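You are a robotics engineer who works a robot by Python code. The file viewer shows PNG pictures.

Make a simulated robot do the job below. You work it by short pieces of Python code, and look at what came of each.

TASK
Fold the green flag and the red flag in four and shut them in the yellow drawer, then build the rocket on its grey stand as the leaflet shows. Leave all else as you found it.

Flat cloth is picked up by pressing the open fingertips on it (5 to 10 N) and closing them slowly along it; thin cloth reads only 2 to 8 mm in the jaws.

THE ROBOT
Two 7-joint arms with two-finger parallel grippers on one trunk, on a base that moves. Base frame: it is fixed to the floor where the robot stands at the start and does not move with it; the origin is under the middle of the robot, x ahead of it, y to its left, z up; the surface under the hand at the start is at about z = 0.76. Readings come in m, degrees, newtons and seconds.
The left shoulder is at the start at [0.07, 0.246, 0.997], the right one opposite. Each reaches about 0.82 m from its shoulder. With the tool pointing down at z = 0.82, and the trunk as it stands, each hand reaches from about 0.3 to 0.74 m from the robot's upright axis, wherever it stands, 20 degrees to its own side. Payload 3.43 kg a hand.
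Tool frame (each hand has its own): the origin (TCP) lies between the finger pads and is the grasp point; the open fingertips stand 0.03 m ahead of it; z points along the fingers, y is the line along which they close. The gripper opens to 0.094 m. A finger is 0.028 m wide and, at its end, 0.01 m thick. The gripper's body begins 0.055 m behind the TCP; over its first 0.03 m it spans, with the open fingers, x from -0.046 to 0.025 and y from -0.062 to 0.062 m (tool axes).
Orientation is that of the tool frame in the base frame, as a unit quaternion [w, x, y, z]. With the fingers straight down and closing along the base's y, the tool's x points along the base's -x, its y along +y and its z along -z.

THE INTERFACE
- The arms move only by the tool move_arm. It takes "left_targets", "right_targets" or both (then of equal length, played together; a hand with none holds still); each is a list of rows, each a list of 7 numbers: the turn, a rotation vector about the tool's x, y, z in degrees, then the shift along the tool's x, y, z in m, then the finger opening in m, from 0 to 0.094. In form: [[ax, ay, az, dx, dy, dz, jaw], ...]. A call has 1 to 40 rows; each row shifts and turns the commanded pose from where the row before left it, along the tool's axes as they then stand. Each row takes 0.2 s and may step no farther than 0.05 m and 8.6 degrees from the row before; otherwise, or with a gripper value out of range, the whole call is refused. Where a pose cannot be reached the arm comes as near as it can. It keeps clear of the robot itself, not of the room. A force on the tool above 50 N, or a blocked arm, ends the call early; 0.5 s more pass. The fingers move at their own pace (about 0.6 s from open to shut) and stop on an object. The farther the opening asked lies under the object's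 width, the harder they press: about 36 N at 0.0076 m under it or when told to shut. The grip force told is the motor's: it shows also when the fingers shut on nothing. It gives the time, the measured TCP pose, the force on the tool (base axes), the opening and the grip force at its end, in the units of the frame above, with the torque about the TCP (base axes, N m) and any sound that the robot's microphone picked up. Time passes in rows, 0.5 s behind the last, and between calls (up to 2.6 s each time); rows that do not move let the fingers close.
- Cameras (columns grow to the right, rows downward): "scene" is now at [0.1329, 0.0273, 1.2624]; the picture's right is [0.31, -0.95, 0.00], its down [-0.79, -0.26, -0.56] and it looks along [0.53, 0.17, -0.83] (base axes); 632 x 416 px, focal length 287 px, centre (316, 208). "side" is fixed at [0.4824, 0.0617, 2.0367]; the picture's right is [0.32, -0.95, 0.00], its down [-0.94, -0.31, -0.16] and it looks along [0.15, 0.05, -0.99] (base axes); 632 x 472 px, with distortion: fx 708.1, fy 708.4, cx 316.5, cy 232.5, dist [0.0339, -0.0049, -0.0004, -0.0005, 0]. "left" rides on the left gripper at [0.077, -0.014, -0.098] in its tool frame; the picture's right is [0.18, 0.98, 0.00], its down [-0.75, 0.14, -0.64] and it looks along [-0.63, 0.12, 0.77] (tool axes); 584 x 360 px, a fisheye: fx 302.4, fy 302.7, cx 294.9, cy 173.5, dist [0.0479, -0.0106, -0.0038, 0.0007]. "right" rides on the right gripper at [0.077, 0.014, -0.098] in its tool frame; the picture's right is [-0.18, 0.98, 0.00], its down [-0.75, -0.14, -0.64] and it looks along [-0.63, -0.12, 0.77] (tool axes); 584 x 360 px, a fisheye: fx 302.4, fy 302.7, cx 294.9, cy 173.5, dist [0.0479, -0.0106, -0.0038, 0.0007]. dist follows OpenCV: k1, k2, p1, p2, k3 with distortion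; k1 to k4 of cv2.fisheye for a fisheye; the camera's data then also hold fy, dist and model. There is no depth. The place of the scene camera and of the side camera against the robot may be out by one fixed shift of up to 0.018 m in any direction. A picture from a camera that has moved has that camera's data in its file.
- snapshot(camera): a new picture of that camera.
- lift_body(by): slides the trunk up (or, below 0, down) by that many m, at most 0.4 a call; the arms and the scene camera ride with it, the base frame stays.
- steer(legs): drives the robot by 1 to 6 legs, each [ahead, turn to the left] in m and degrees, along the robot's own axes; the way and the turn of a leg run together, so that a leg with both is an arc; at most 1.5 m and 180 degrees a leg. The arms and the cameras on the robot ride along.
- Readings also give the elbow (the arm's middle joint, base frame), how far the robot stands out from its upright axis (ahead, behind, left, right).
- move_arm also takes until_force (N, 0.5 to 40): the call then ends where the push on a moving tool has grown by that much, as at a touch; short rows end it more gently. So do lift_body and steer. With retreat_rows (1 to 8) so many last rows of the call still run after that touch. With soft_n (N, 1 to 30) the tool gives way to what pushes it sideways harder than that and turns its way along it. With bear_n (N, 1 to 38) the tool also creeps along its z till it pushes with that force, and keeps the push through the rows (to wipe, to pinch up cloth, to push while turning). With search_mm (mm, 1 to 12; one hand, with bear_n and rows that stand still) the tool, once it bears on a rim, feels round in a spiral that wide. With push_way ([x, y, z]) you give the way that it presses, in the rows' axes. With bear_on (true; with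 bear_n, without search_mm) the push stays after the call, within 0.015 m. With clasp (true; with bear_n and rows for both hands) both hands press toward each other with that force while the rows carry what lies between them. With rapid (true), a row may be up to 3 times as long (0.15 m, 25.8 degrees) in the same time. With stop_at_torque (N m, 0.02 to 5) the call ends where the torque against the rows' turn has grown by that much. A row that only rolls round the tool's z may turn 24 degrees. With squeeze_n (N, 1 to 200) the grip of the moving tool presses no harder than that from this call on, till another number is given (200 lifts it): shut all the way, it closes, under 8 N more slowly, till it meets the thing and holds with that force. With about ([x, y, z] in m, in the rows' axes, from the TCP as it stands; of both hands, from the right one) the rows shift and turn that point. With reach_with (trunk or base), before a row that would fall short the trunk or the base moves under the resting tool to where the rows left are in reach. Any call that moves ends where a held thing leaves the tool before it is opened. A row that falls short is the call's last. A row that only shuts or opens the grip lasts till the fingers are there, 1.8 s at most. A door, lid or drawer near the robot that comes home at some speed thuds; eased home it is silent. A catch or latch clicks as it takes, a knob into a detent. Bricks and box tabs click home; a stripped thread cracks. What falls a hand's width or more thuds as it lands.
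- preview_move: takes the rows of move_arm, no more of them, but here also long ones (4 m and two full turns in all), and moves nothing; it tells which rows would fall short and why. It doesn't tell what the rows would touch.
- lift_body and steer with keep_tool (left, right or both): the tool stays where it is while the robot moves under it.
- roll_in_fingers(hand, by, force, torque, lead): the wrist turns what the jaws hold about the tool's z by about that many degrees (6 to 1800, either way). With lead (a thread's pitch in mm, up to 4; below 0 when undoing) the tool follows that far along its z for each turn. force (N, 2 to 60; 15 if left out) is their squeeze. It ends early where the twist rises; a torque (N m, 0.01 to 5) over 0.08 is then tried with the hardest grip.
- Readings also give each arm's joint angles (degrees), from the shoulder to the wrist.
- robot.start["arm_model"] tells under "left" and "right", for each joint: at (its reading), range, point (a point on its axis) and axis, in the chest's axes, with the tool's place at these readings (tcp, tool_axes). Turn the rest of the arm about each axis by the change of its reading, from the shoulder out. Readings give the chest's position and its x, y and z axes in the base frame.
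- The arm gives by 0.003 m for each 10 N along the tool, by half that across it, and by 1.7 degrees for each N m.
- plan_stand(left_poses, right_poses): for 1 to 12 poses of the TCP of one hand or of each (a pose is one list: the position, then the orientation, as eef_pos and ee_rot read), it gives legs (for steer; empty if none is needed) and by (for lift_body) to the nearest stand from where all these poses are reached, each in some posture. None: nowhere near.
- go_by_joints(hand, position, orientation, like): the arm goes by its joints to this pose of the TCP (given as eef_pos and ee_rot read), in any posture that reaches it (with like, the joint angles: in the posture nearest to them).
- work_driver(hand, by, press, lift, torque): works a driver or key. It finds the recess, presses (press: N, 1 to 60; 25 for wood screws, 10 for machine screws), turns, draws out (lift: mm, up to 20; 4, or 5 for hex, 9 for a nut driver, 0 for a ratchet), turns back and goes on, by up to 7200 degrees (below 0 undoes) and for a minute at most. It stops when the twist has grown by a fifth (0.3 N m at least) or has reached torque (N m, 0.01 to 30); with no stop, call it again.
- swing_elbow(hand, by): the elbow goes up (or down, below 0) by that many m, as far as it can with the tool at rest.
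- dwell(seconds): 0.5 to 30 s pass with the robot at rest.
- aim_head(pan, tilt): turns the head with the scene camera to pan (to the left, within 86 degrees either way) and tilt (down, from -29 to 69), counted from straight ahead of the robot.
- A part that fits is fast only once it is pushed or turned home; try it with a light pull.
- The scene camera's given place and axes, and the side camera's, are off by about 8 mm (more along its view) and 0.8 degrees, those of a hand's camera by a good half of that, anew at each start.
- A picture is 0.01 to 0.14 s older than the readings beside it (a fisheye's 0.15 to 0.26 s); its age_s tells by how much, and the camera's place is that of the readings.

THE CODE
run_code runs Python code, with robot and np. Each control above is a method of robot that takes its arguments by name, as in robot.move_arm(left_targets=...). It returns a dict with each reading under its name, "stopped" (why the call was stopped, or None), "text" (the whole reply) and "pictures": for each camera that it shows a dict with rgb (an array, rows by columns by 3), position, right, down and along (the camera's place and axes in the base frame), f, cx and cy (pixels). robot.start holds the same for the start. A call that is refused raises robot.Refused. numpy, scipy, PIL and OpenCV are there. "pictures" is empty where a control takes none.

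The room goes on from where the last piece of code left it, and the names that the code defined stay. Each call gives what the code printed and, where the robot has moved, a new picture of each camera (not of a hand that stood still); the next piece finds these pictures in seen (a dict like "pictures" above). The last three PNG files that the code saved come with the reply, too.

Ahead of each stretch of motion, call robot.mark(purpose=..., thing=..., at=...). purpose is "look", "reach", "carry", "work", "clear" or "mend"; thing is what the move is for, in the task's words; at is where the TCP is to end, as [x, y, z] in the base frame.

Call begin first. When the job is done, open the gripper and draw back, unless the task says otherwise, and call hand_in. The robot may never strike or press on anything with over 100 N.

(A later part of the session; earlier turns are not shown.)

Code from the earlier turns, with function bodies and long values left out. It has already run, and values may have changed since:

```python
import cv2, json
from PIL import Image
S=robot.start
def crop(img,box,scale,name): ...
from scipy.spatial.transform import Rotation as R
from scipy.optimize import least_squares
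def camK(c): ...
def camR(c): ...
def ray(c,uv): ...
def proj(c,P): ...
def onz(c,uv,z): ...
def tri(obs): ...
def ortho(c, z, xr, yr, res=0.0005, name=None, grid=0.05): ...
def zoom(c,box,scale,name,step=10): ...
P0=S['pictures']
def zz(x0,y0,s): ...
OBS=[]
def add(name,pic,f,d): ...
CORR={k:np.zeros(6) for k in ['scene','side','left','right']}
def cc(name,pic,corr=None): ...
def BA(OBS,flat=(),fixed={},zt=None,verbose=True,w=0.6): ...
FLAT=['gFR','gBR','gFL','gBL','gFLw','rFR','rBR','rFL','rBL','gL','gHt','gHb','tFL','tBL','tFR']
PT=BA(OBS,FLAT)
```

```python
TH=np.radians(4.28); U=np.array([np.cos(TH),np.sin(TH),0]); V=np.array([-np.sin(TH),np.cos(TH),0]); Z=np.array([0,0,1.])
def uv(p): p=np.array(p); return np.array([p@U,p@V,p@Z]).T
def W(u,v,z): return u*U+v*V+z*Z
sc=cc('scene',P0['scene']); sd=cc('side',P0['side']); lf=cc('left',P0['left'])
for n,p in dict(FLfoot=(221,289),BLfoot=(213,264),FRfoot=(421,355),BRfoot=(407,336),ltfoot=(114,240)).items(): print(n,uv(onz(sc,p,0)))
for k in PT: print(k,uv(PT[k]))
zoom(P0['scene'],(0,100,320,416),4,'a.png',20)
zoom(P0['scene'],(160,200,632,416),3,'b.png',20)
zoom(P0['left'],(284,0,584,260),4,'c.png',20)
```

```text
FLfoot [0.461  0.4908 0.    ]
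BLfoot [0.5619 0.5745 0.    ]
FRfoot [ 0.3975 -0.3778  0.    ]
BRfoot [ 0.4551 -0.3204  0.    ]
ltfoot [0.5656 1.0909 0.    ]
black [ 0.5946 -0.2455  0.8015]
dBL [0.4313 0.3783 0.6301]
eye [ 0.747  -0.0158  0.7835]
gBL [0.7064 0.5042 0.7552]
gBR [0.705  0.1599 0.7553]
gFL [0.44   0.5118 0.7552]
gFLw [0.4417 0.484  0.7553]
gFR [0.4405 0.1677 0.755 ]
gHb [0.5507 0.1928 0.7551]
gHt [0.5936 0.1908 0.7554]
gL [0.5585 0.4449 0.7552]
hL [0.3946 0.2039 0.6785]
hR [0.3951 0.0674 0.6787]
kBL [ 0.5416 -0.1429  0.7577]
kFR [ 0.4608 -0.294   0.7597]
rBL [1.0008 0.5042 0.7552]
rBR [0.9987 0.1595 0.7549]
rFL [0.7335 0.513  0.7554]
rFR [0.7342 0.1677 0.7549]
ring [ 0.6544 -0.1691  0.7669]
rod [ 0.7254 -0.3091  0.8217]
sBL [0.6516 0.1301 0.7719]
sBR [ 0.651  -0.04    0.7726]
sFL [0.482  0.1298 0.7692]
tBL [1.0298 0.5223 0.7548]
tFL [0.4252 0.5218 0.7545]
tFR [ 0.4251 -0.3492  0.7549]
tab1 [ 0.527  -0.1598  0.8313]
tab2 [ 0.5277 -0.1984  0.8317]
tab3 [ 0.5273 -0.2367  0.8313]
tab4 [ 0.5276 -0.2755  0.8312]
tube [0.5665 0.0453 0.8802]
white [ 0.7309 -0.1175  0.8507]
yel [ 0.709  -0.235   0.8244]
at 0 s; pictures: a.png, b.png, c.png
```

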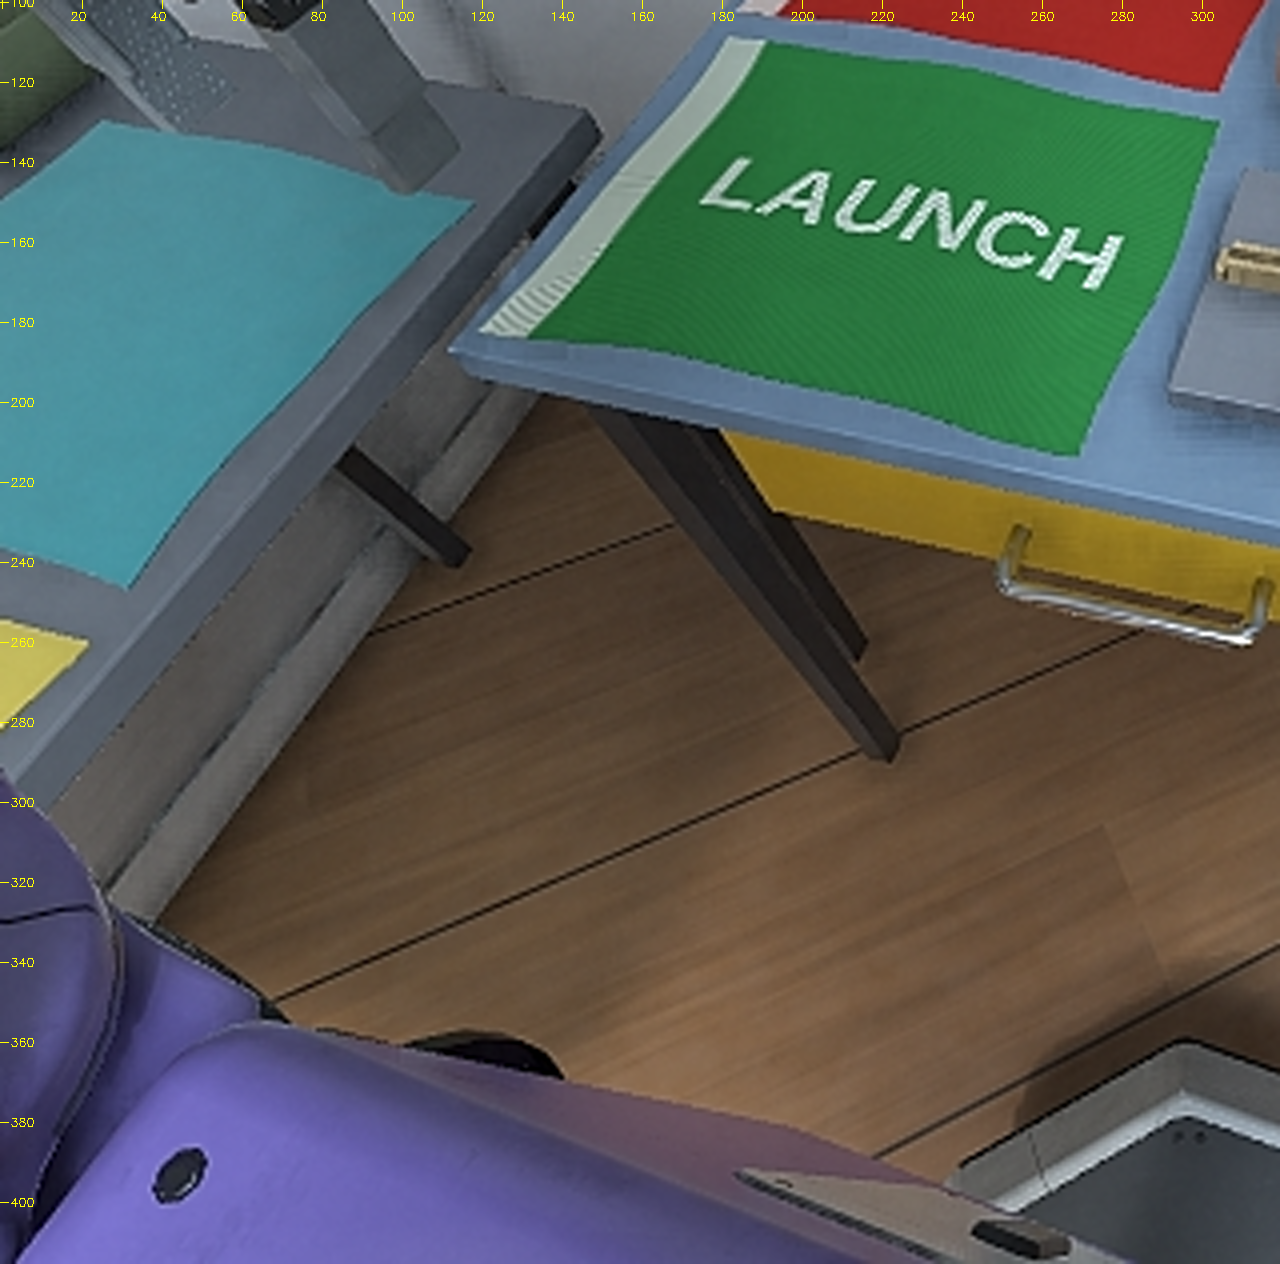

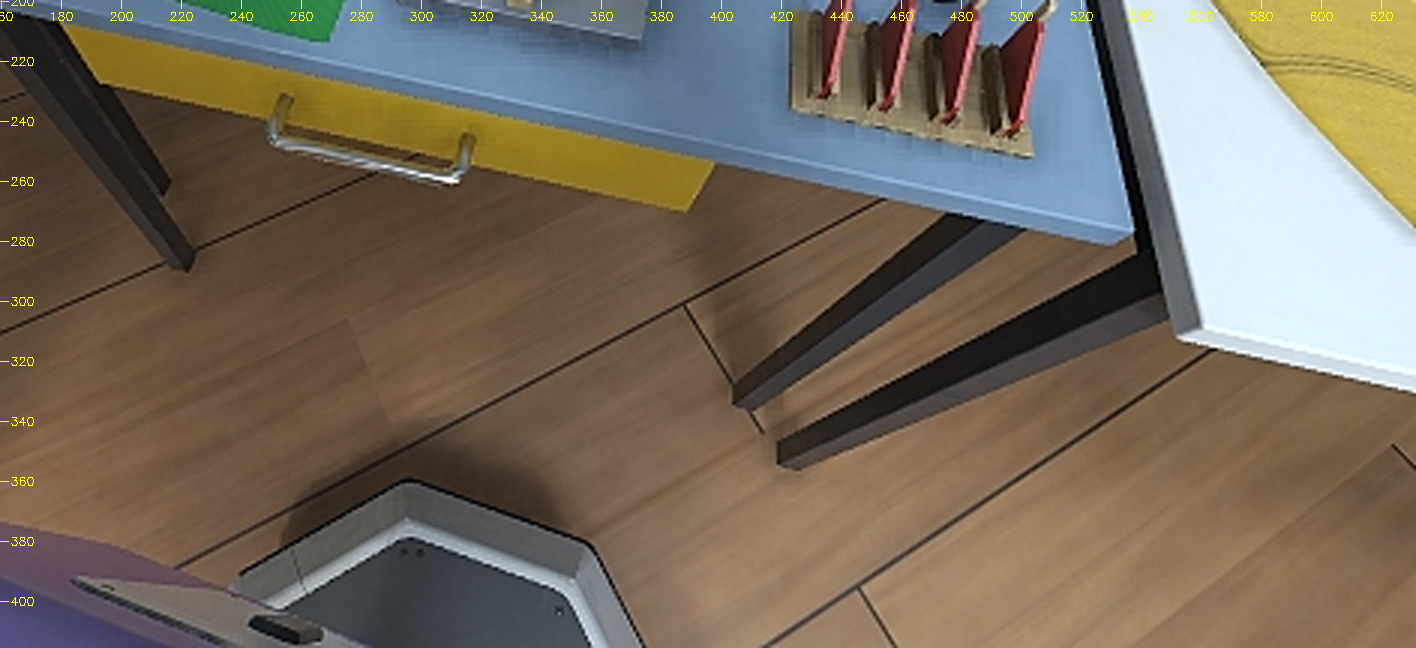

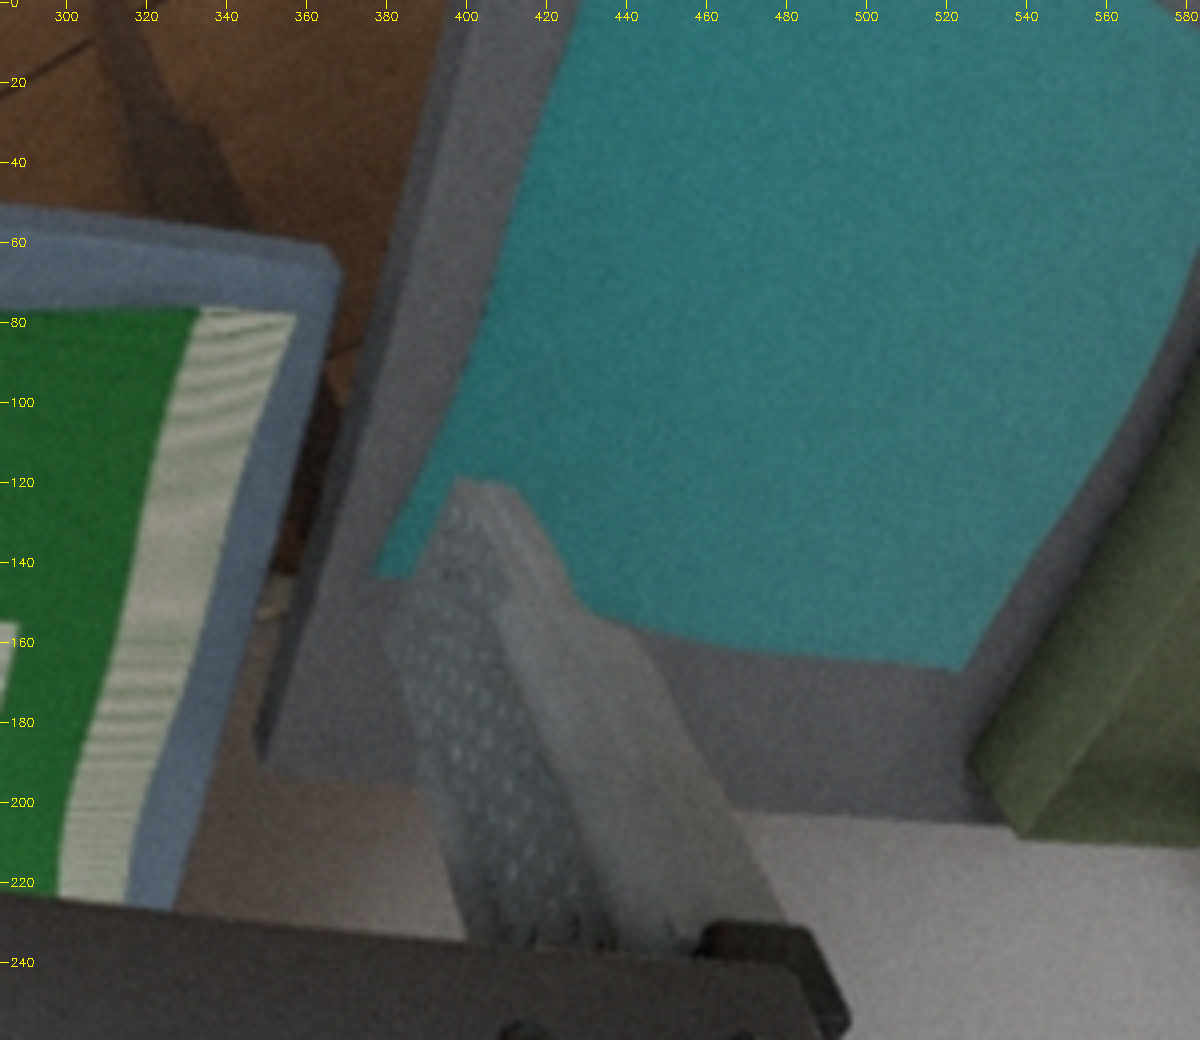

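```python
AM=S['arm_model']
def fk(h,q):
    m=AM[h]; Rm=np.eye(3); t=np.zeros(3); pts=[]; axs=[]
    for i in range(7):
        a=np.array(m['axis'][i]); a=a/np.linalg.norm(a); p=np.array(m['point'][i])
        pts.append(Rm@p+t); axs.append(Rm@a)
        Ri=R.from_rotvec(a*np.radians(q[i]-m['at'][i])).as_matrix()
        t=Rm@(p-Ri@p)+t; Rm=Rm@Ri
    return Rm@np.array(m['tcp'])+t, Rm@np.array(m['tool_axes']).T, np.array(pts), np.array(axs)
def ik(h,p,M,q0,it=80):
    q=np.array(q0,float); lo,hi=np.array(AM[h]['range']).T
    for k in range(it):
        pp,MM,pts,ax=fk(h,q); e=np.r_[p-pp,0.2*R.from_matrix(M@MM.T).as_rotvec()]
        if np.linalg.norm(e)<2e-4: break
        J=np.r_[np.cross(ax,pp-pts).T,0.2*ax.T]
        free=np.ones(7)
        for _ in range(3):
            Jf=J*free; dq=np.degrees(Jf.T@np.linalg.solve(Jf@Jf.T+2e-4*np.eye(6),e))
            bad=((q+dq<lo+1)&(dq<0))|((q+dq>hi-1)&(dq>0))
            if not bad.any(): break
            free[bad]=0
        dq*=min(1,15/max(np.abs(dq).max(),1e-9)); q=np.clip(q+dq,lo+1,hi-1)
    return q,np.linalg.norm(e)
DOWN=np.array([[-1,0,0],[0,1,0],[0,0,-1.]]).T
def Rz(d): return R.from_euler('z',d,degrees=True).as_matrix()
def ori(yaw=0,lean=0,ldir=0):
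    # yaw about vertical (table frame); lean: fingers point toward table-direction ldir (0 = away from robot)
    ax=Rz(ldir+4.28)@np.array([0,-1,0.])
    return R.from_rotvec(ax*np.radians(lean)).as_matrix()@Rz(yaw+4.28)@DOWN
def tcp_from_tip(tip,M): return np.array(tip)-0.03*M[:,2]
def inchest(p,M,b,dz=0):
    B=Rz(b[2]+4.28); o=W(b[0],b[1],0.997+dz); return B.T@(p-o),B.T@M
ZT=0.755
def test(b,h,poses,dz=0,q0=None):
    q=np.array(AM[h]['at']) if q0 is None else q0; out=[]
    for tip,M in poses:
        q,e=ik(h,*inchest(tcp_from_tip(tip,M),M,b,dz),q); out.append((round(e,3),np.round(q).astype(int).tolist()))
    return out
for b in [(0.02,0.22,5),(0.05,0.2,10),(0.1,0.05,25),(0.05,0.12,15)]:
    print(b)
    for h,v in (('left',0.47),('right',0.195)):
        print(h,test(b,h,[(W(0.70,v,ZT),ori(0,0)),(W(0.57,v,ZT+.12),ori(0,25)),(W(0.45,v,ZT+.01),ori(0,40))]))
for b in [(0.22,0.22,5),(0.24,0.24,3),(0.2,0.2,8)]:
  for lean in (20,30,35):
    print(b,lean)
    for h,v in (('left',0.47),('right',0.195)):
        print(h,test(b,h,[(W(0.75,v,ZT),ori(0,0)),(W(0.99,v,ZT),ori(0,lean))],dz=-0.03))
```

```text
(0.02, 0.22, 5)
left [(np.float64(0.004), [93, -7, -22, 11, 53, -99, 29]), (np.float64(0.154), [107, -8, -34, 17, 79, -122, 35]), (np.float64(0.304), [107, -10, 1, 17, 41, -127, 50])]
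right [(np.float64(0.0), [94, -13, 17, 11, 14, -100, 52]), (np.float64(0.142), [106, -17, 62, 17, -20, -129, 84]), (np.float64(0.289), [106, -17, 33, 17, 17, -128, 81])]
(0.05, 0.2, 10)
left [(np.float64(0.0), [99, -13, -19, 21, 50, -94, 23]), (np.float64(0.159), [107, -13, -45, 21, 94, -123, 29]), (np.float64(0.306), [107, -13, -16, 21, 59, -120, 29])]
right [(np.float64(0.0), [116, -7, 15, 54, 9, -75, 48]), (np.float64(0.0), [152, 14, 39, 113, -49, -57, 95]), (np.float64(0.0), [163, -19, 44, 139, -93, -38, 166])]
(0.1, 0.05, 25)
left [(np.float64(0.032), [103, -17, -21, 30, 50, -82, 3]), (np.float64(0.118), [108, -17, -58, 30, 106, -116, 4]), (np.float64(0.265), [108, -17, -36, 30, 76, -112, 4])]
right [(np.float64(0.0), [125, -7, 12, 68, 11, -66, 60]), (np.float64(0.16), [125, -21, 17, 53, 7, -91, 75]), (np.float64(0.232), [125, -21, 47, 53, -2, -117, 125])]
(0.05, 0.12, 15)
left [(np.float64(0.023), [101, -12, -24, 26, 52, -86, 11]), (np.float64(0.132), [110, -12, -47, 26, 91, -116, 16]), (np.float64(0.285), [110, -12, -27, 26, 66, -116, 16])]
right [(np.float64(0.0), [113, -10, 14, 46, 12, -79, 56]), (np.float64(0.0), [149, 6, 41, 106, -43, -59, 100]), (np.float64(0.0), [157, -20, 48, 128, -76, -46, 157])]
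(0.22, 0.22, 5) 20
left [(np.float64(0.0), [139, -19, -10, 91, 43, -61, 0]), (np.float64(0.015), [97, -8, -20, 16, 41, -70, 16])]
right [(np.float64(0.0), [139, -9, 20, 89, 7, -59, 48]), (np.float64(0.011), [99, -13, 10, 18, 3, -71, 43])]
(0.22, 0.22, 5) 30
left [(np.float64(0.0), [139, -19, -10, 91, 43, -61, 0]), (np.float64(0.0), [106, -12, -19, 36, 41, -50, 4])]
right [(np.float64(0.0), [139, -9, 20, 89, 7, -59, 48]), (np.float64(0.0), [109, -14, 7, 39, -4, -50, 43])]
(0.22, 0.22, 5) 35
left [(np.float64(0.0), [139, -19, -10, 91, 43, -61, 0]), (np.float64(0.0), [111, -14, -18, 47, 42, -38, -5])]
right [(np.float64(0.0), [139, -9, 20, 89, 7, -59, 48]), (np.float64(0.0), [114, -16, 4, 49, -8, -38, 44])]
(0.24, 0.24, 3) 20
left [(np.float64(0.0), [144, -20, -8, 99, 43, -58, -1]), (np.float64(0.0), [105, -10, -19, 30, 41, -66, 14])]
right [(np.float64(0.0), [142, -8, 21, 94, 6, -57, 46]), (np.float64(0.0), [101, -13, 12, 22, 3, -72, 43])]
(0.24, 0.24, 3) 30
left [(np.float64(0.0), [144, -20, -8, 99, 43, -58, -1]), (np.float64(0.0), [115, -15, -17, 54, 42, -41, -2])]
right [(np.float64(0.0), [142, -8, 21, 94, 6, -57, 46]), (np.float64(0.0), [115, -15, 7, 50, -5, -44, 41])]
(0.24, 0.24, 3) 35
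left [(np.float64(0.0), [144, -20, -8, 99, 43, -58, -1]), (np.float64(0.0), [119, -15, -15, 61, 42, -30, -10])]
right [(np.float64(0.0), [142, -8, 21, 94, 6, -57, 46]), (np.float64(0.0), [119, -17, 5, 57, -8, -33, 43])]
(0.2, 0.2, 8) 20
left [(np.float64(0.0), [134, -18, -11, 80, 43, -66, 2]), (np.float64(0.051), [106, -14, -21, 35, 45, -52, 2])]
right [(np.float64(0.0), [137, -8, 19, 85, 8, -61, 49]), (np.float64(0.023), [102, -11, 8, 25, 3, -64, 42])]
(0.2, 0.2, 8) 30
left [(np.float64(0.0), [134, -18, -11, 80, 43, -66, 2]), (np.float64(0.016), [98, -11, -21, 20, 41, -54, 7])]
right [(np.float64(0.0), [137, -8, 19, 85, 8, -61, 49]), (np.float64(0.0), [103, -13, 6, 27, -3, -56, 45])]
(0.2, 0.2, 8) 35
left [(np.float64(0.0), [134, -18, -11, 80, 43, -66, 2]), (np.float64(0.002), [92, -9, -22, 11, 40, -55, 10])]
right [(np.float64(0.0), [137, -8, 19, 85, 8, -61, 49]), (np.float64(0.0), [109, -14, 2, 40, -7, -43, 45])]
at 0 s; pictures: none, as the robot has not moved
```

```python
def ik(h,p,M,q0,it=120):
    q=np.array(q0,float); lo,hi=np.array(AM[h]['range']).T
    for k in range(it):
        pp,MM,pts,ax=fk(h,q); e=np.r_[p-pp,0.2*R.from_matrix(M@MM.T).as_rotvec()]
        if np.linalg.norm(e)<2e-4: break
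        J=np.r_[np.cross(ax,pp-pts).T,0.2*ax.T]
        free=np.ones(7)
        for _ in range(3):
            Jf=J*free; dq=np.degrees(Jf.T@np.linalg.solve(Jf@Jf.T+5e-4*np.eye(6),e)); dq*=min(1,8/max(np.abs(dq).max(),1e-9))
            bad=((q<=lo+1.01)&(dq<0))|((q>=hi-1.01)&(dq>0))
            if not bad.any(): break
            free[bad]=0
        q=np.clip(q+dq,lo+1,hi-1)
    return q,float(np.linalg.norm(e))
ST=dict(S)
def upd(r):
    for k,v in r.items():
        if k!='pictures': ST[k]=v
    return r
def q2m(q): return R.from_quat([q[1],q[2],q[3],q[0]]).as_matrix()
def m2q(M): q=R.from_matrix(M).as_quat(); return [q[3],q[0],q[1],q[2]]
def pose(h): return np.array(ST[h+'_eef_pos'],float),q2m(ST[h+'_ee_rot'])
JAW={'left':0.094,'right':0.094}
def show(hs=('left','right')):
    for h in hs:
        p,M=pose(h); print(h,'uvz',uv(p),'tip',uv(p+0.03*M[:,2]),'z',uv(M[:,2]),'y',uv(M[:,1]),'F',uv(ST[h+'_wrist_force']).round(1),'T',uv(ST[h+'_wrist_torque']).round(2),'jaw',ST[h+'_opening'],ST[h+'_grasp_force'],'q',ST[h+'_joint angles'],'elb',uv(ST[h+'_elbow']))
    print('t',ST['t'],'stopped',ST['stopped'],'base',ST['robot x, y, heading'],'chest z',ST['chest position'][2])
def to_rows(p0,M0,seq):
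    rows=[]
    for p,M,j in seq:
        rows.append([*np.degrees(R.from_matrix(M0.T@M).as_rotvec()),*(M0.T@(p-p0)),float(np.clip(j,0,0.094))]); p0,M0=p,M
    return [[float(a) for a in r] for r in rows]
def plan(keys,v=0.04,w=7.5,blend=2.0,hold=0,start=None):
    # keys: {hand:[(p,M,jaw),...]} ; v: m per row (scalar or per segment)
    hs=list(keys); n=len(keys[hs[0]]); K={}
    for h in hs:
        p,M=pose(h) if start is None else start[h]; L=[(p,M,JAW[h])]
        for k in keys[h]:
            k=list(k)+[None]*(3-len(k)); L.append(tuple(L[-1][i] if k[i] is None else k[i] for i in range(3)))
        K[h]=L
    vs=np.broadcast_to(v,n); T=[0]
    for i in range(n):
        d=max(max(np.linalg.norm(K[h][i+1][0]-K[h][i][0])/vs[i],np.degrees(R.from_matrix(K[h][i][1].T@K[h][i+1][1]).magnitude())/w) for h in hs)
        T.append(T[-1]+max(d,0.05))
    N=int(np.ceil(T[-1]+blend-1e-6)); T=np.array(T)*(N-blend)/T[-1]
    from scipy.spatial.transform import Slerp
    out={}
    for h in hs:
        P=np.array([k[0] for k in K[h]]); sl=Slerp(T,R.from_matrix(np.array([k[1] for k in K[h]]))); J=[k[2] for k in K[h]]; seq=[]
        for r in range(1,N+1):
            ts=np.clip(r-np.linspace(0,blend,9),0,T[-1])
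            seq.append((np.array([np.interp(ts,T,P[:,a]).mean() for a in range(3)]),sl(ts).mean().as_matrix(),np.interp(ts,T,J).mean()))
        seq+= [seq[-1]]*hold
        out[h]=to_rows(K[h][0][0],K[h][0][1],seq)
    return out
LOG=[]
def run(rows,**kw):
    n=len(next(iter(rows.values()))); k=-(-n//40); sz=-(-n//k)
    for i in range(0,n,sz):
        r=upd(robot.move_arm(**{h+'_targets':rows[h][i:i+sz] for h in rows},**kw)); LOG.append(r)
        for h in rows: JAW[h]=rows[h][i:i+sz][-1][6]
        if r['stopped']: print('STOPPED',r['stopped']); break
    extra=[l for l in r['text'].split('\n') if l.split(':')[0] not in S]
    if extra: print('  >>',' | '.join(extra))
    return r
def go(keys,v=0.04,w=7.5,blend=2.0,hold=0,**kw): return run(plan(keys,v,w,blend,hold),**kw)
def prev(keys):
    rows={}
    for h in keys: rows[h+'_targets']=to_rows(*pose(h),[(k[0],k[1],0.05) for k in keys[h]])
    r=robot.preview_move(**rows); return r['text']
def asif(p,M,b):
    # pose as seen if the base stood at b (table frame u,v,heading), expressed for the present base
    x,y,hd=ST['robot x, y, heading']; B=Rz(hd)@Rz(b[2]+4.28).T
    return np.array([x,y,0])+B@(p-W(b[0],b[1],0)),B@M
def tp(u,v,z,M): return tcp_from_tip(W(u,v,z),M),M
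for b in [(0.05,0.22,5),(0.05,0.2,10)]:
    print(b)
    for h,v in (('left',0.47),('right',0.195)):
        print(h,test(b,h,[(W(0.70,v,ZT),ori(0,0)),(W(0.57,v,ZT+.12),ori(0,25)),(W(0.45,v,ZT+.01),ori(0,40))]))
    print(prev({h:[asif(*tp(0.70,v,ZT+.1,ori()),b),asif(*tp(0.70,v,ZT,ori()),b),asif(*tp(0.57,v,ZT+.12,ori(0,25)),b),asif(*tp(0.45,v,ZT+.01,ori(0,40)),b)] for h,v in (('left',0.47),('right',0.195))}))
b=(0.23,0.22,5)
print(prev({h:[asif(*tp(0.90,v,ZT+.1,ori(0,20)),b),asif(*tp(0.99,v,ZT,ori(0,30)),b),asif(*tp(0.87,v,ZT+.12,ori(0,35)),b),asif(*tp(0.74,v,ZT+.01,ori(0,40)),b)] for h,v in (('left',0.47),('right',0.195))}))
```

```text
(0.05, 0.22, 5)
left [(0.0, [108, -17, -28, 43, 59, -84, 13]), (0.0, [165, -21, -5, 115, 53, -36, -25]), (0.033, [154, 25, 10, 143, 30, 35, -65])]
right [(0.0, [112, -10, 16, 45, 10, -80, 48]), (0.0, [166, -15, 23, 111, -1, -35, 49]), (0.0, [166, -22, 44, 139, -100, -32, 167])]
left hand would fall short: row 4 (row 4: joint 4 at its end (1 is at the shoulder); short by 0.041 m and 4.0 degrees; the last pose is in reach with the trunk moved by 0.1 m; with reach_with the robot looks for a place from which the rows are in reach)
(0.05, 0.2, 10)
left [(0.0, [98, -14, -25, 21, 55, -95, 23]), (0.0, [162, -20, -3, 110, 51, -37, -24]), (0.014, [153, 25, 11, 143, 22, 35, -62])]
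right [(0.0, [116, -6, 15, 54, 9, -75, 48]), (0.0, [168, -15, 21, 113, -1, -35, 52]), (0.0, [167, -22, 44, 139, -94, -33, 166])]
left hand would fall short: row 1, 4 (row 1: the arm is stretched; short by 0.004 m and 0.0 degrees; the last pose is in reach with the trunk moved by 0.05 m; with reach_with the robot looks for a place from which the rows are in reach)
every row is in reach
at 0 s; pictures: scene, side
```

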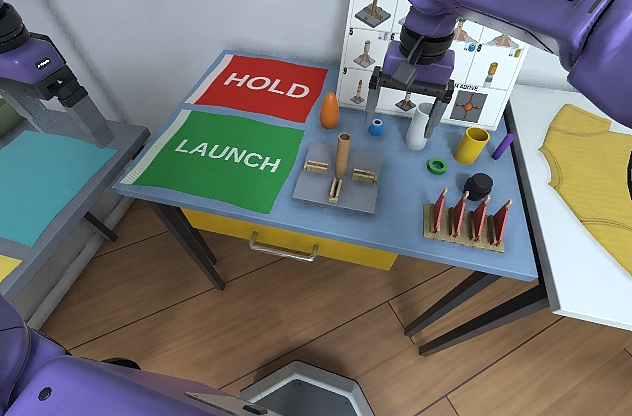

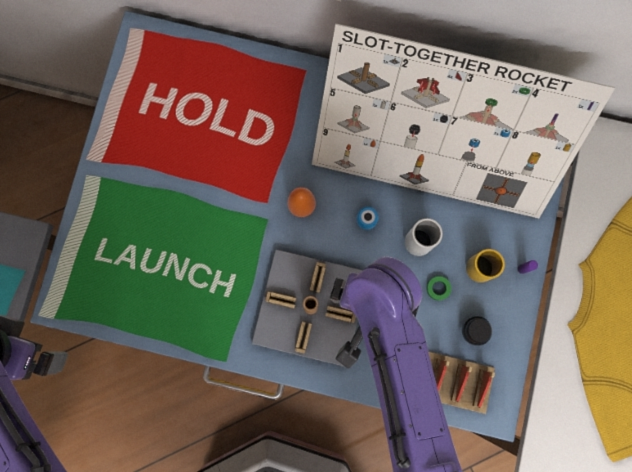

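```python
robot.mark(purpose='reach',thing='green flag',at=list(W(0.695,0.47,0.785)))
r=go({'left':[(np.array([0.43,0.22,0.98]),DOWN,0.05)],'right':[(np.array([0.45,-0.07,0.98]),DOWN,0.05)]})
show()
upd(robot.lift_body(by=0.06))
r=upd(robot.steer(legs=[[0,84.5],[0.221,0],[0,-76.4]]))
print(r['text'])
r=upd(robot.aim_head(pan=5,tilt=52)); show()
```

```text
>> left hand out of reach, approached as far as the arm can: row 4 (row 4: the arm would meet the robot's body; short by 0.022 m and 0.0 degrees) | left joints allow a turn about the tool's z of: [150.0, 0.0] | right joints allow a turn about the tool's z of: [40.0, -300.0]
left uvz [0.4127 0.3499 0.9781] tip [0.4126 0.3498 0.9481] z [-0.0021 -0.0018 -1.    ] y [ 0.0726  0.9974 -0.002 ] F [ 0.4 -0.6  1. ] T [ 0.07  0.07 -0.01] jaw 0.075 0.0 q [169.2, -19.6, -36.0, 115.9, 47.1, -81.2, -20.6] elb [0.158  0.1546 1.266 ]
right uvz [ 0.5247 -0.0698  0.9555] tip [ 0.5247 -0.0699  0.9255] z [ 0.0018 -0.0021 -1.    ] y [ 0.0746  0.9972 -0.002 ] F [ 0.1 -0.1  0. ] T [0.02 0.02 0.01] jaw 0.075 0.1 q [148.0, -8.3, 27.3, 76.5, 16.4, -84.8, 54.7] elb [ 0.2281 -0.2086  1.224 ]
t 1.5 stopped None base [0.0028, 0.0018, 0.2] chest z 0.9964
t: 11.5
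left_eef_pos: [0.3601, 0.6432, 1.0381]
left_ee_rot: [-0.001, -0.061, 0.998, -0.002]
left_wrist_force: [0.0, 0.0, 0.8]
left_wrist_torque: [-0.03, -0.01, -0.01]
left_opening: 0.075
left_grasp_force: 0.0
left_joint angles: [169.3, -19.4, -36.0, 116.0, 46.9, -81.1, -20.6]
left_elbow: [0.148, 0.402, 1.326]
right_eef_pos: [0.5508, 0.2533, 1.0163]
right_ee_rot: [0.0, -0.06, 0.998, 0.0]
right_wrist_force: [-0.2, -0.4, 0.0]
right_wrist_torque: [0.07, -0.04, 0.01]
right_opening: 0.075
right_grasp_force: 0.0
right_joint angles: [148.0, -8.4, 27.3, 76.5, 16.5, -85.0, 54.7]
right_elbow: [0.288, 0.06, 1.284]
trunk travel left (down, up): [-0.637, 0.203]
robot x, y, heading: [0.0202, 0.2217, 7.1]
stands out: [0.59, 0.27, 0.44, 0.31]
chest position: [0.0234, 0.2202, 1.0568]
chest axes: [[0.9928, 0.1201, 0.0], [-0.1201, 0.9928, -0.0004], [0.0, 0.0004, 1.0]]
head pan, tilt: [18.2, 55.9]
left uvz [0.4069 0.6145 1.0382] tip [0.4068 0.6144 1.0082] z [-0.0021 -0.004  -1.    ] y [-0.0474  0.9989 -0.0039] F [0.2 0.2 0.7] T [-0.04  0.01  0.  ] jaw 0.075 0.1 q [169.3, -19.4, -36.0, 116.0, 46.9, -81.1, -20.6] elb [0.1777 0.3908 1.326 ]
right uvz [0.5683 0.2116 1.0162] tip [0.5683 0.2116 0.9862] z [ 0.  0. -1.] y [-0.0454  0.999   0.    ] F [-0.  -0.6  0. ] T [ 0.1  -0.03  0.01] jaw 0.075 0.0 q [148.0, -8.4, 27.3, 76.5, 16.5, -85.0, 54.8] elb [0.2917 0.0383 1.284 ]
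t 12.7 stopped None base [0.0202, 0.2217, 7.1] chest z 1.0568
at 13 s; pictures: scene, right, left, side
```

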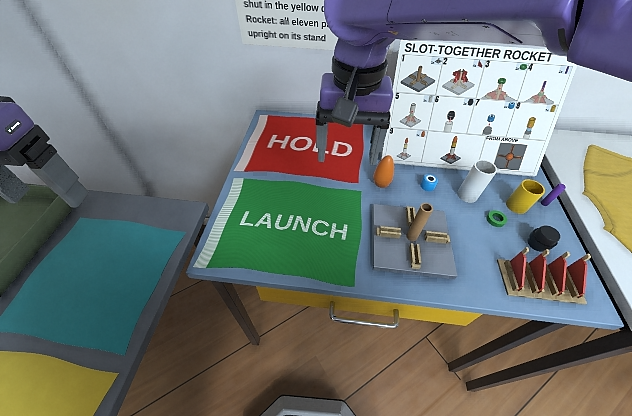

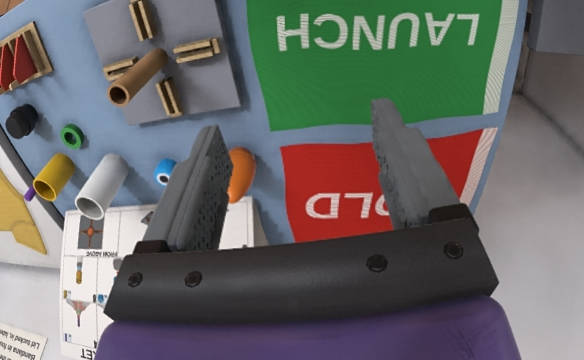

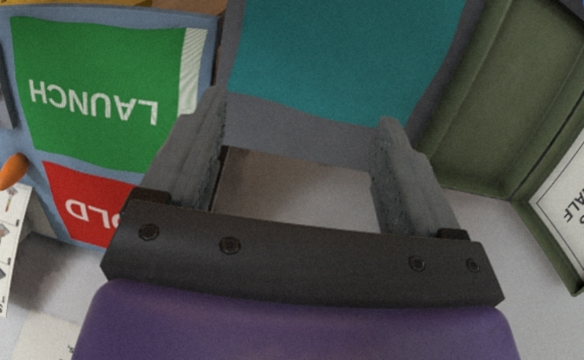

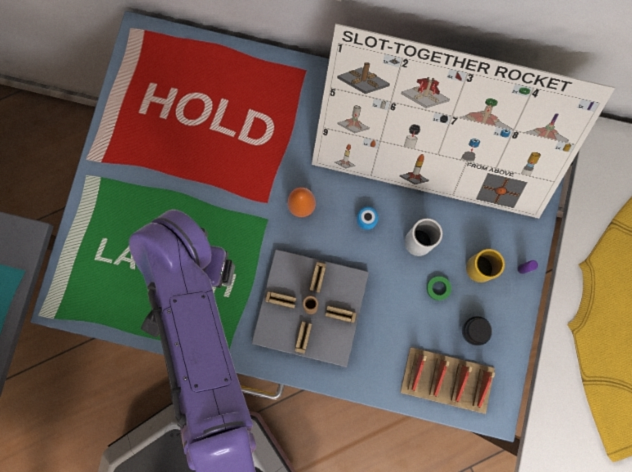

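```python
P1=dict(seen)
zoom(P1['scene'],(220,0,400,60),7,'a.png',20)
crop(P1['scene']['rgb'],(380,35,580,180),8,'b.png')
crop(np.rot90(P1['right']['rgb'],2).copy(),(480,0,584,80),10,'c.png')
print(prev({h:[tp(0.60,v+dv,ZT+.15,ori()),tp(0.69,v,ZT+.05,ori()),tp(0.70,v,ZT,ori()),tp(0.57,v,ZT+.12,ori(0,20)),tp(0.45,v,ZT+.01,ori(0,35))] for h,v,dv in (('left',0.47,0.05),('right',0.195,0))}))
```

```text
every row is in reach
at 13 s; pictures: scene, side, a.png, b.png, c.png
```

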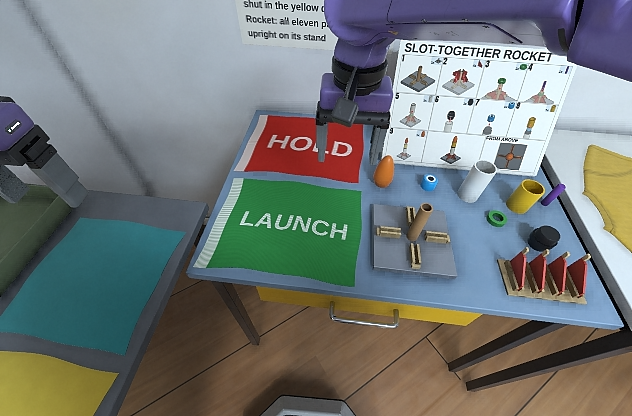

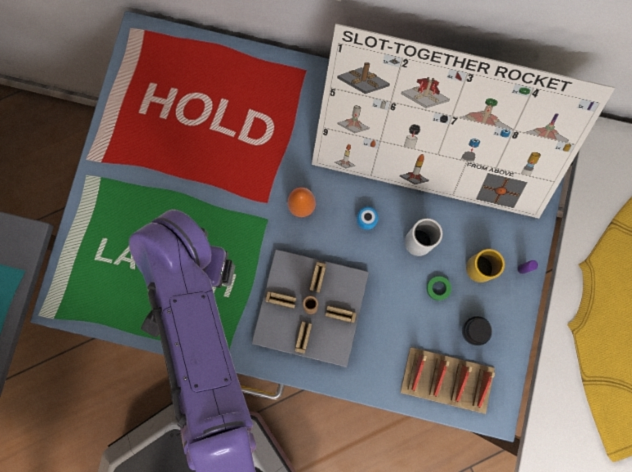

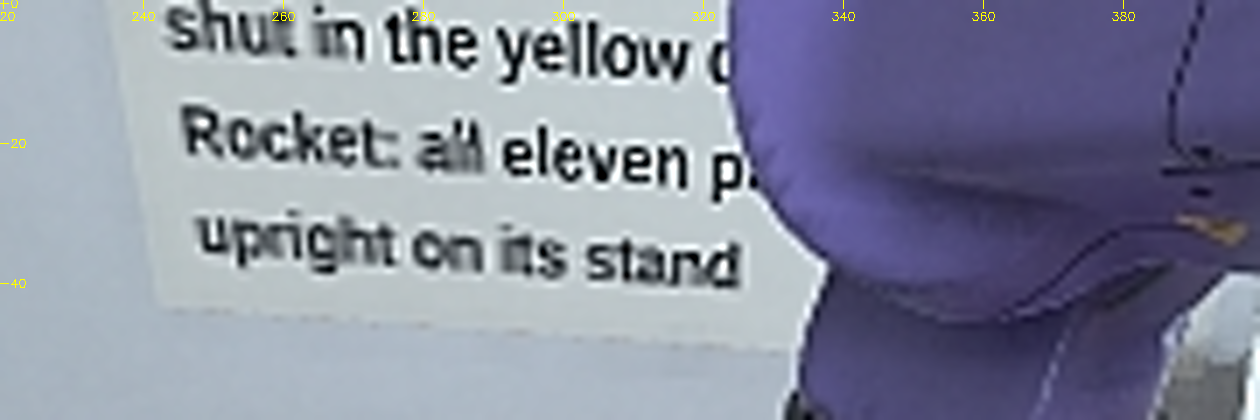

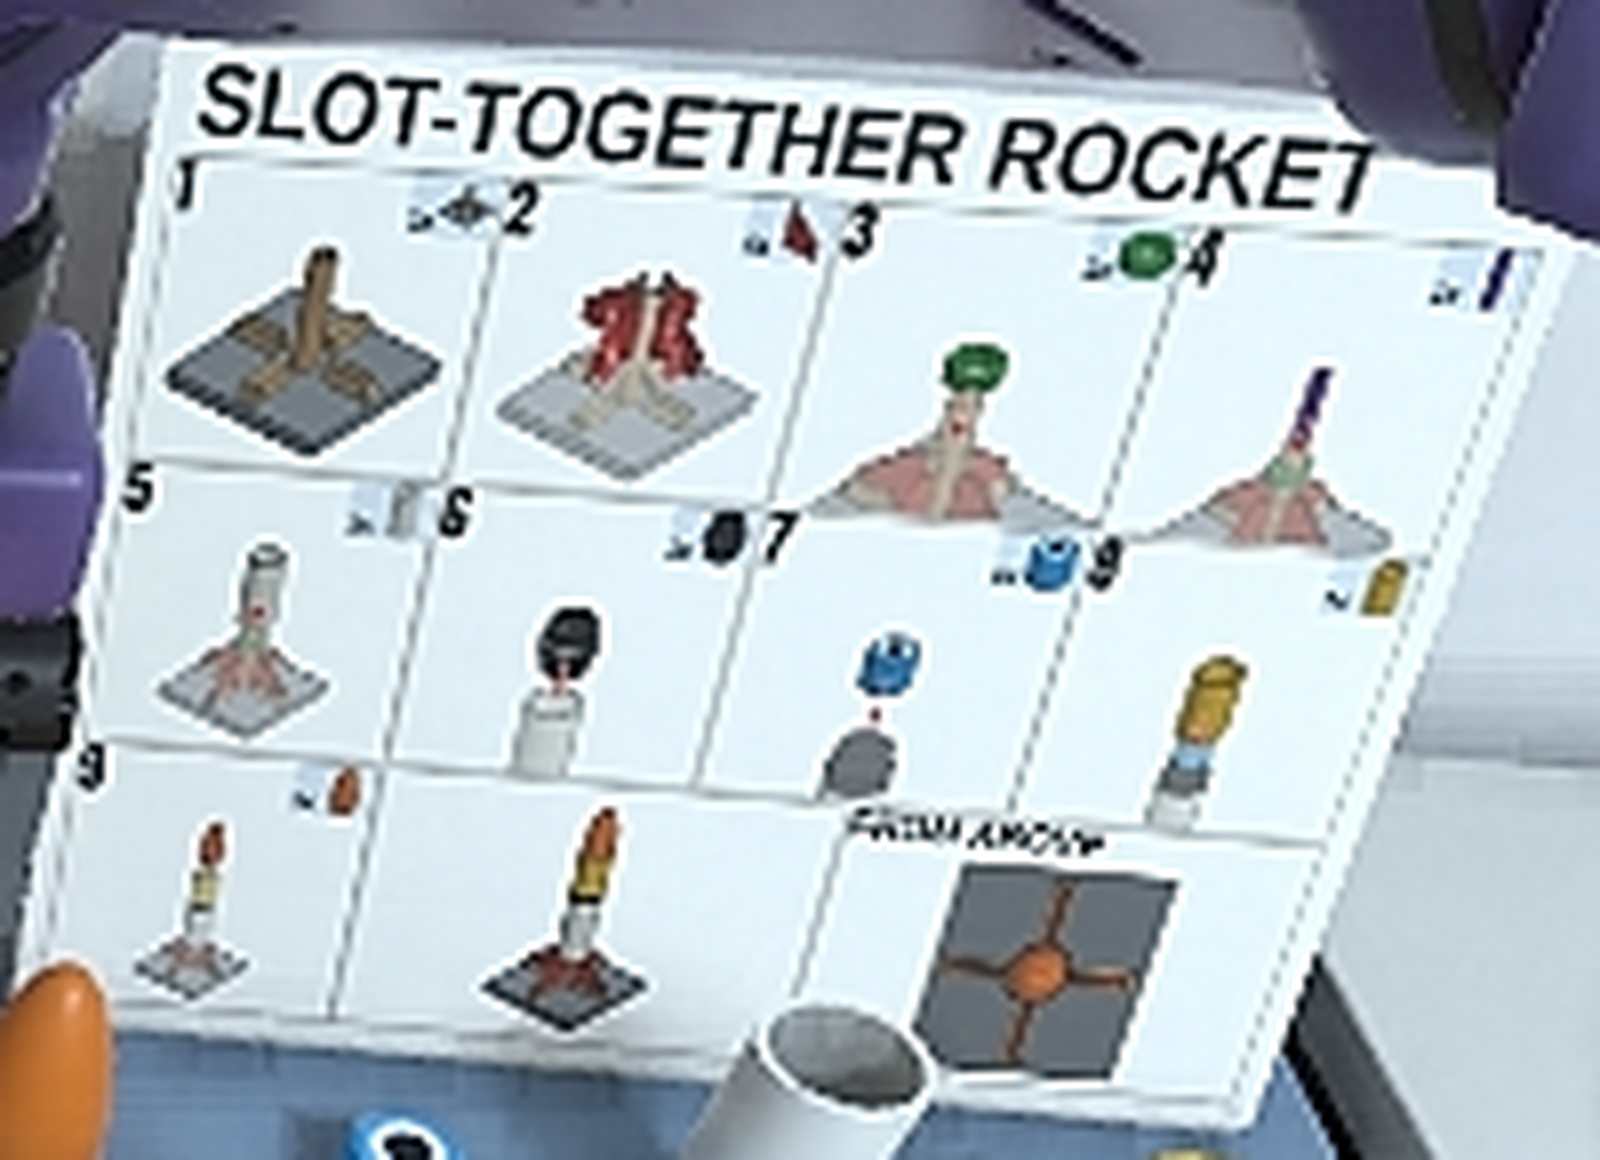

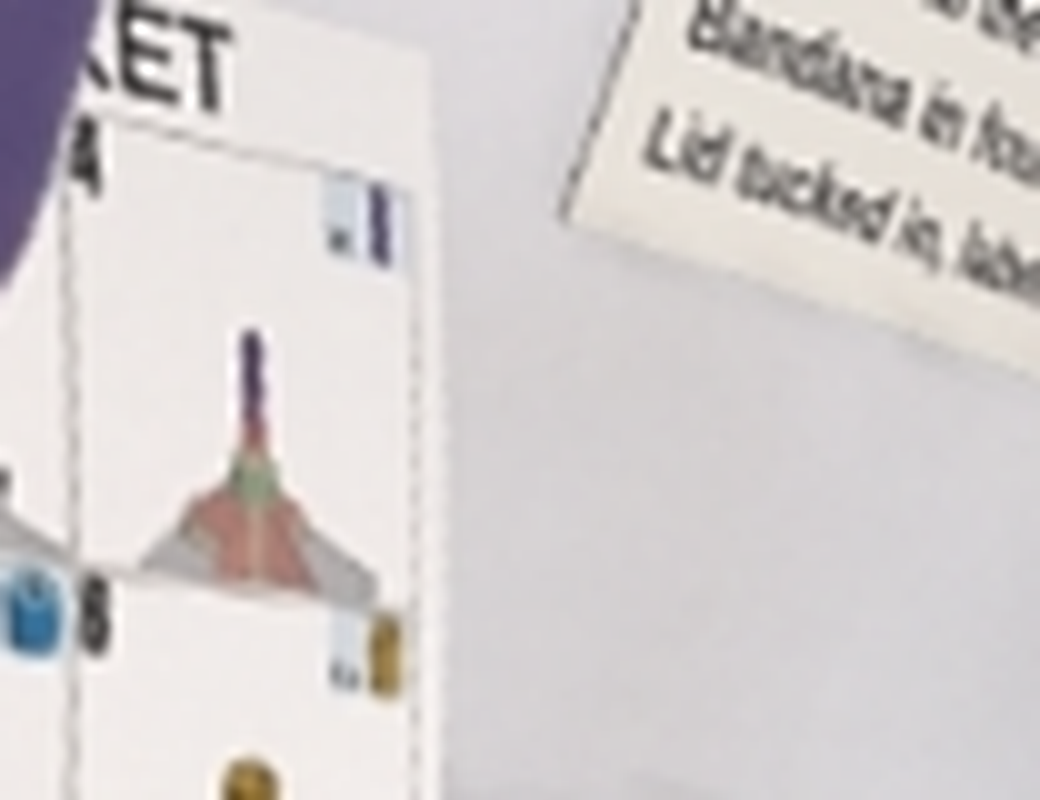

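```python
def run(rows,**kw):
    n=len(next(iter(rows.values()))); k=-(-n//40); sz=-(-n//k)
    for i in range(0,n,sz):
        r=upd(robot.move_arm(**{h+'_targets':rows[h][i:i+sz] for h in rows},**kw)); LOG.append(r)
        for h in rows: JAW[h]=rows[h][i:i+sz][-1][6]
        extra=[l for l in r['text'].split('\n') if l.split(':')[0] not in S and 'joints allow' not in l]
        if extra: print('  >>',' | '.join(extra))
        r['bad']=bool(r['stopped']) or 'out of reach' in r['text']
        if r['bad']: print('STOPPED',r['stopped']); break
    return r
JAW.update(left=0.075,right=0.075)
robot.mark(purpose='reach',thing='green flag',at=list(W(0.698,0.468,0.785)))
r=go({h:[(*tp(0.60,v+dv,ZT+.15,ori()),0.055),(*tp(0.698,v,ZT+.035,ori()),0.046)] for h,v,dv in (('left',0.468,0.04),('right',0.196,0))})
show()
P2={c:robot.snapshot(camera=c)['pictures'][c] for c in ['scene','left','right','side']}
robot.mark(purpose='look',thing='note on the wall',at=list(W(0.698,0.468,0.82)))
r=upd(robot.aim_head(pan=5,tilt=36))
c=r['pictures']['scene']
crop(c['rgb'],(200,0,420,160),6,'a.png')
```

```text
left uvz [0.6983 0.4684 0.8201] tip [0.6984 0.4684 0.7901] z [ 0.0041  0.0019 -1.    ] y [-0.0013  1.      0.0018] F [ 0.3 -0.2  1. ] T [0.01 0.03 0.  ] jaw 0.0462 0.1 q [108.4, -8.9, -14.5, 43.9, 40.1, -77.9, 15.8] elb [0.381  0.4418 1.12  ]
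right uvz [0.6979 0.1959 0.82  ] tip [0.6978 0.1959 0.79  ] z [-0.002   0.0001 -1.    ] y [0.0007 1.     0.0001] F [-0.4 -0.2  0. ] T [ 0.03 -0.04  0.  ] jaw 0.045 0.1 q [100.9, -14.6, 16.1, 28.4, 11.6, -86.8, 49.4] elb [0.3952 0.0687 1.081 ]
t 15.8 stopped None base [0.0202, 0.2217, 7.1] chest z 1.0563
Traceback (most recent call last):
  File "code11", line 19, in <module>
    c=r['pictures']['scene']
      ~~~~~~~~~~~~~^^^^^^^^^
KeyError: 'scene'
at 17 s; pictures: scene, right, left, side
```

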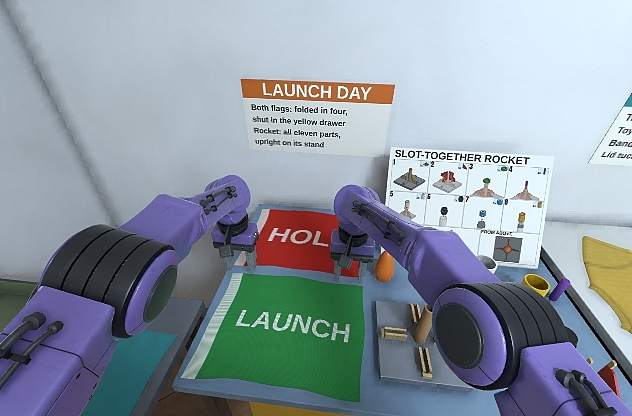

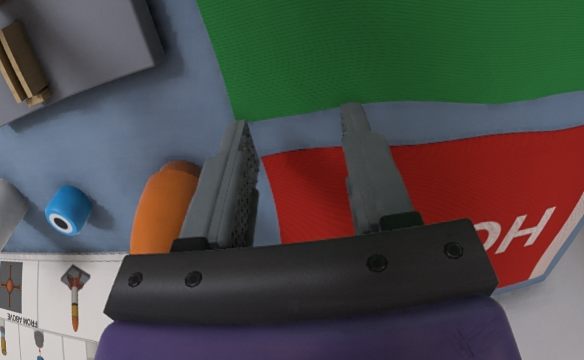

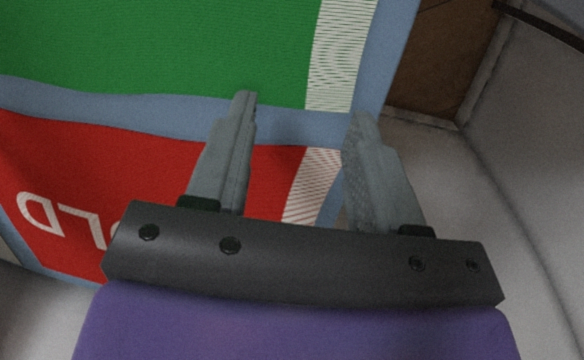

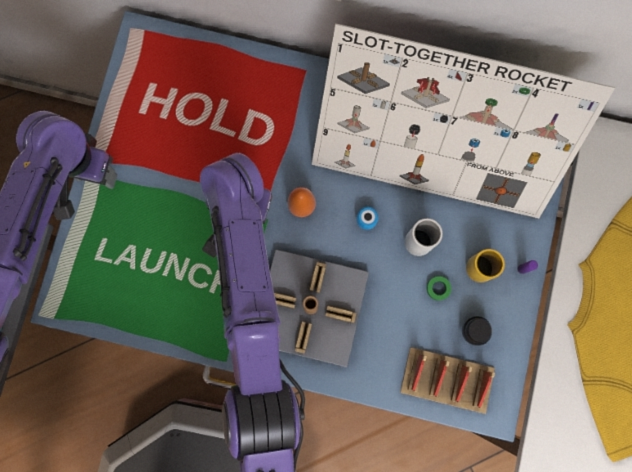

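```python
def ortho2(c,z,ur,vr,res=0.0005,name=None,grid=0.02,pts=()):
    us=np.arange(ur[1],ur[0],-res); vs=np.arange(vr[1],vr[0],-res)
    A,B=np.meshgrid(us,vs,indexing='ij'); P=A.ravel()[:,None]*U+B.ravel()[:,None]*V+z*Z
    m=proj(c,P).astype(np.float32).reshape(A.shape+(2,))
    im=cv2.remap(c['rgb'],m[...,0],m[...,1],cv2.INTER_CUBIC).copy(); ov=im.copy()
    if grid:
        for g in np.arange(np.ceil(ur[0]/grid)*grid,ur[1],grid):
            r=int(round((ur[1]-g)/res)); cv2.line(ov,(0,r),(im.shape[1],r),(255,255,0),1)
        for g in np.arange(np.ceil(vr[0]/grid)*grid,vr[1],grid):
            r=int(round((vr[1]-g)/res)); cv2.line(ov,(r,0),(r,im.shape[0]),(255,255,0),1)
        im=cv2.addWeighted(im,0.75,ov,0.25,0)
        for g in np.arange(np.ceil(ur[0]/grid)*grid,ur[1],grid): cv2.putText(im,'%.2f'%g,(2,int(round((ur[1]-g)/res))-2),0,0.4,(255,255,0),1)
        for g in np.arange(np.ceil(vr[0]/grid)*grid,vr[1],grid): cv2.putText(im,'%.2f'%g,(int(round((vr[1]-g)/res))+2,12),0,0.4,(255,255,0),1)
    for p in pts: cv2.drawMarker(im,(int(round((vr[1]-p[1])/res)),int(round((ur[1]-p[0])/res))),(255,0,255),cv2.MARKER_CROSS,14,1)
    if name: Image.fromarray(im).save(name)
    return im
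def snap(c): return robot.snapshot(camera=c)['pictures'][c]
a=ortho2(cc('left',P2['left']),ZT,(0.62,0.78),(0.36,0.54),0.00025,pts=[uv(PT['gBL']),uv(PT['rFL'])])
b=ortho2(cc('right',P2['right']),ZT,(0.62,0.78),(0.12,0.30),0.00025,pts=[uv(PT['gBR']),uv(PT['rFR']),uv(PT['sBL'])])
Image.fromarray(np.hstack([a,b])).save('a.png')
zoom(P2['right'],(180,70,440,250),6,'b.png')
```

```text
at 17 s; pictures: a.png, b.png
```

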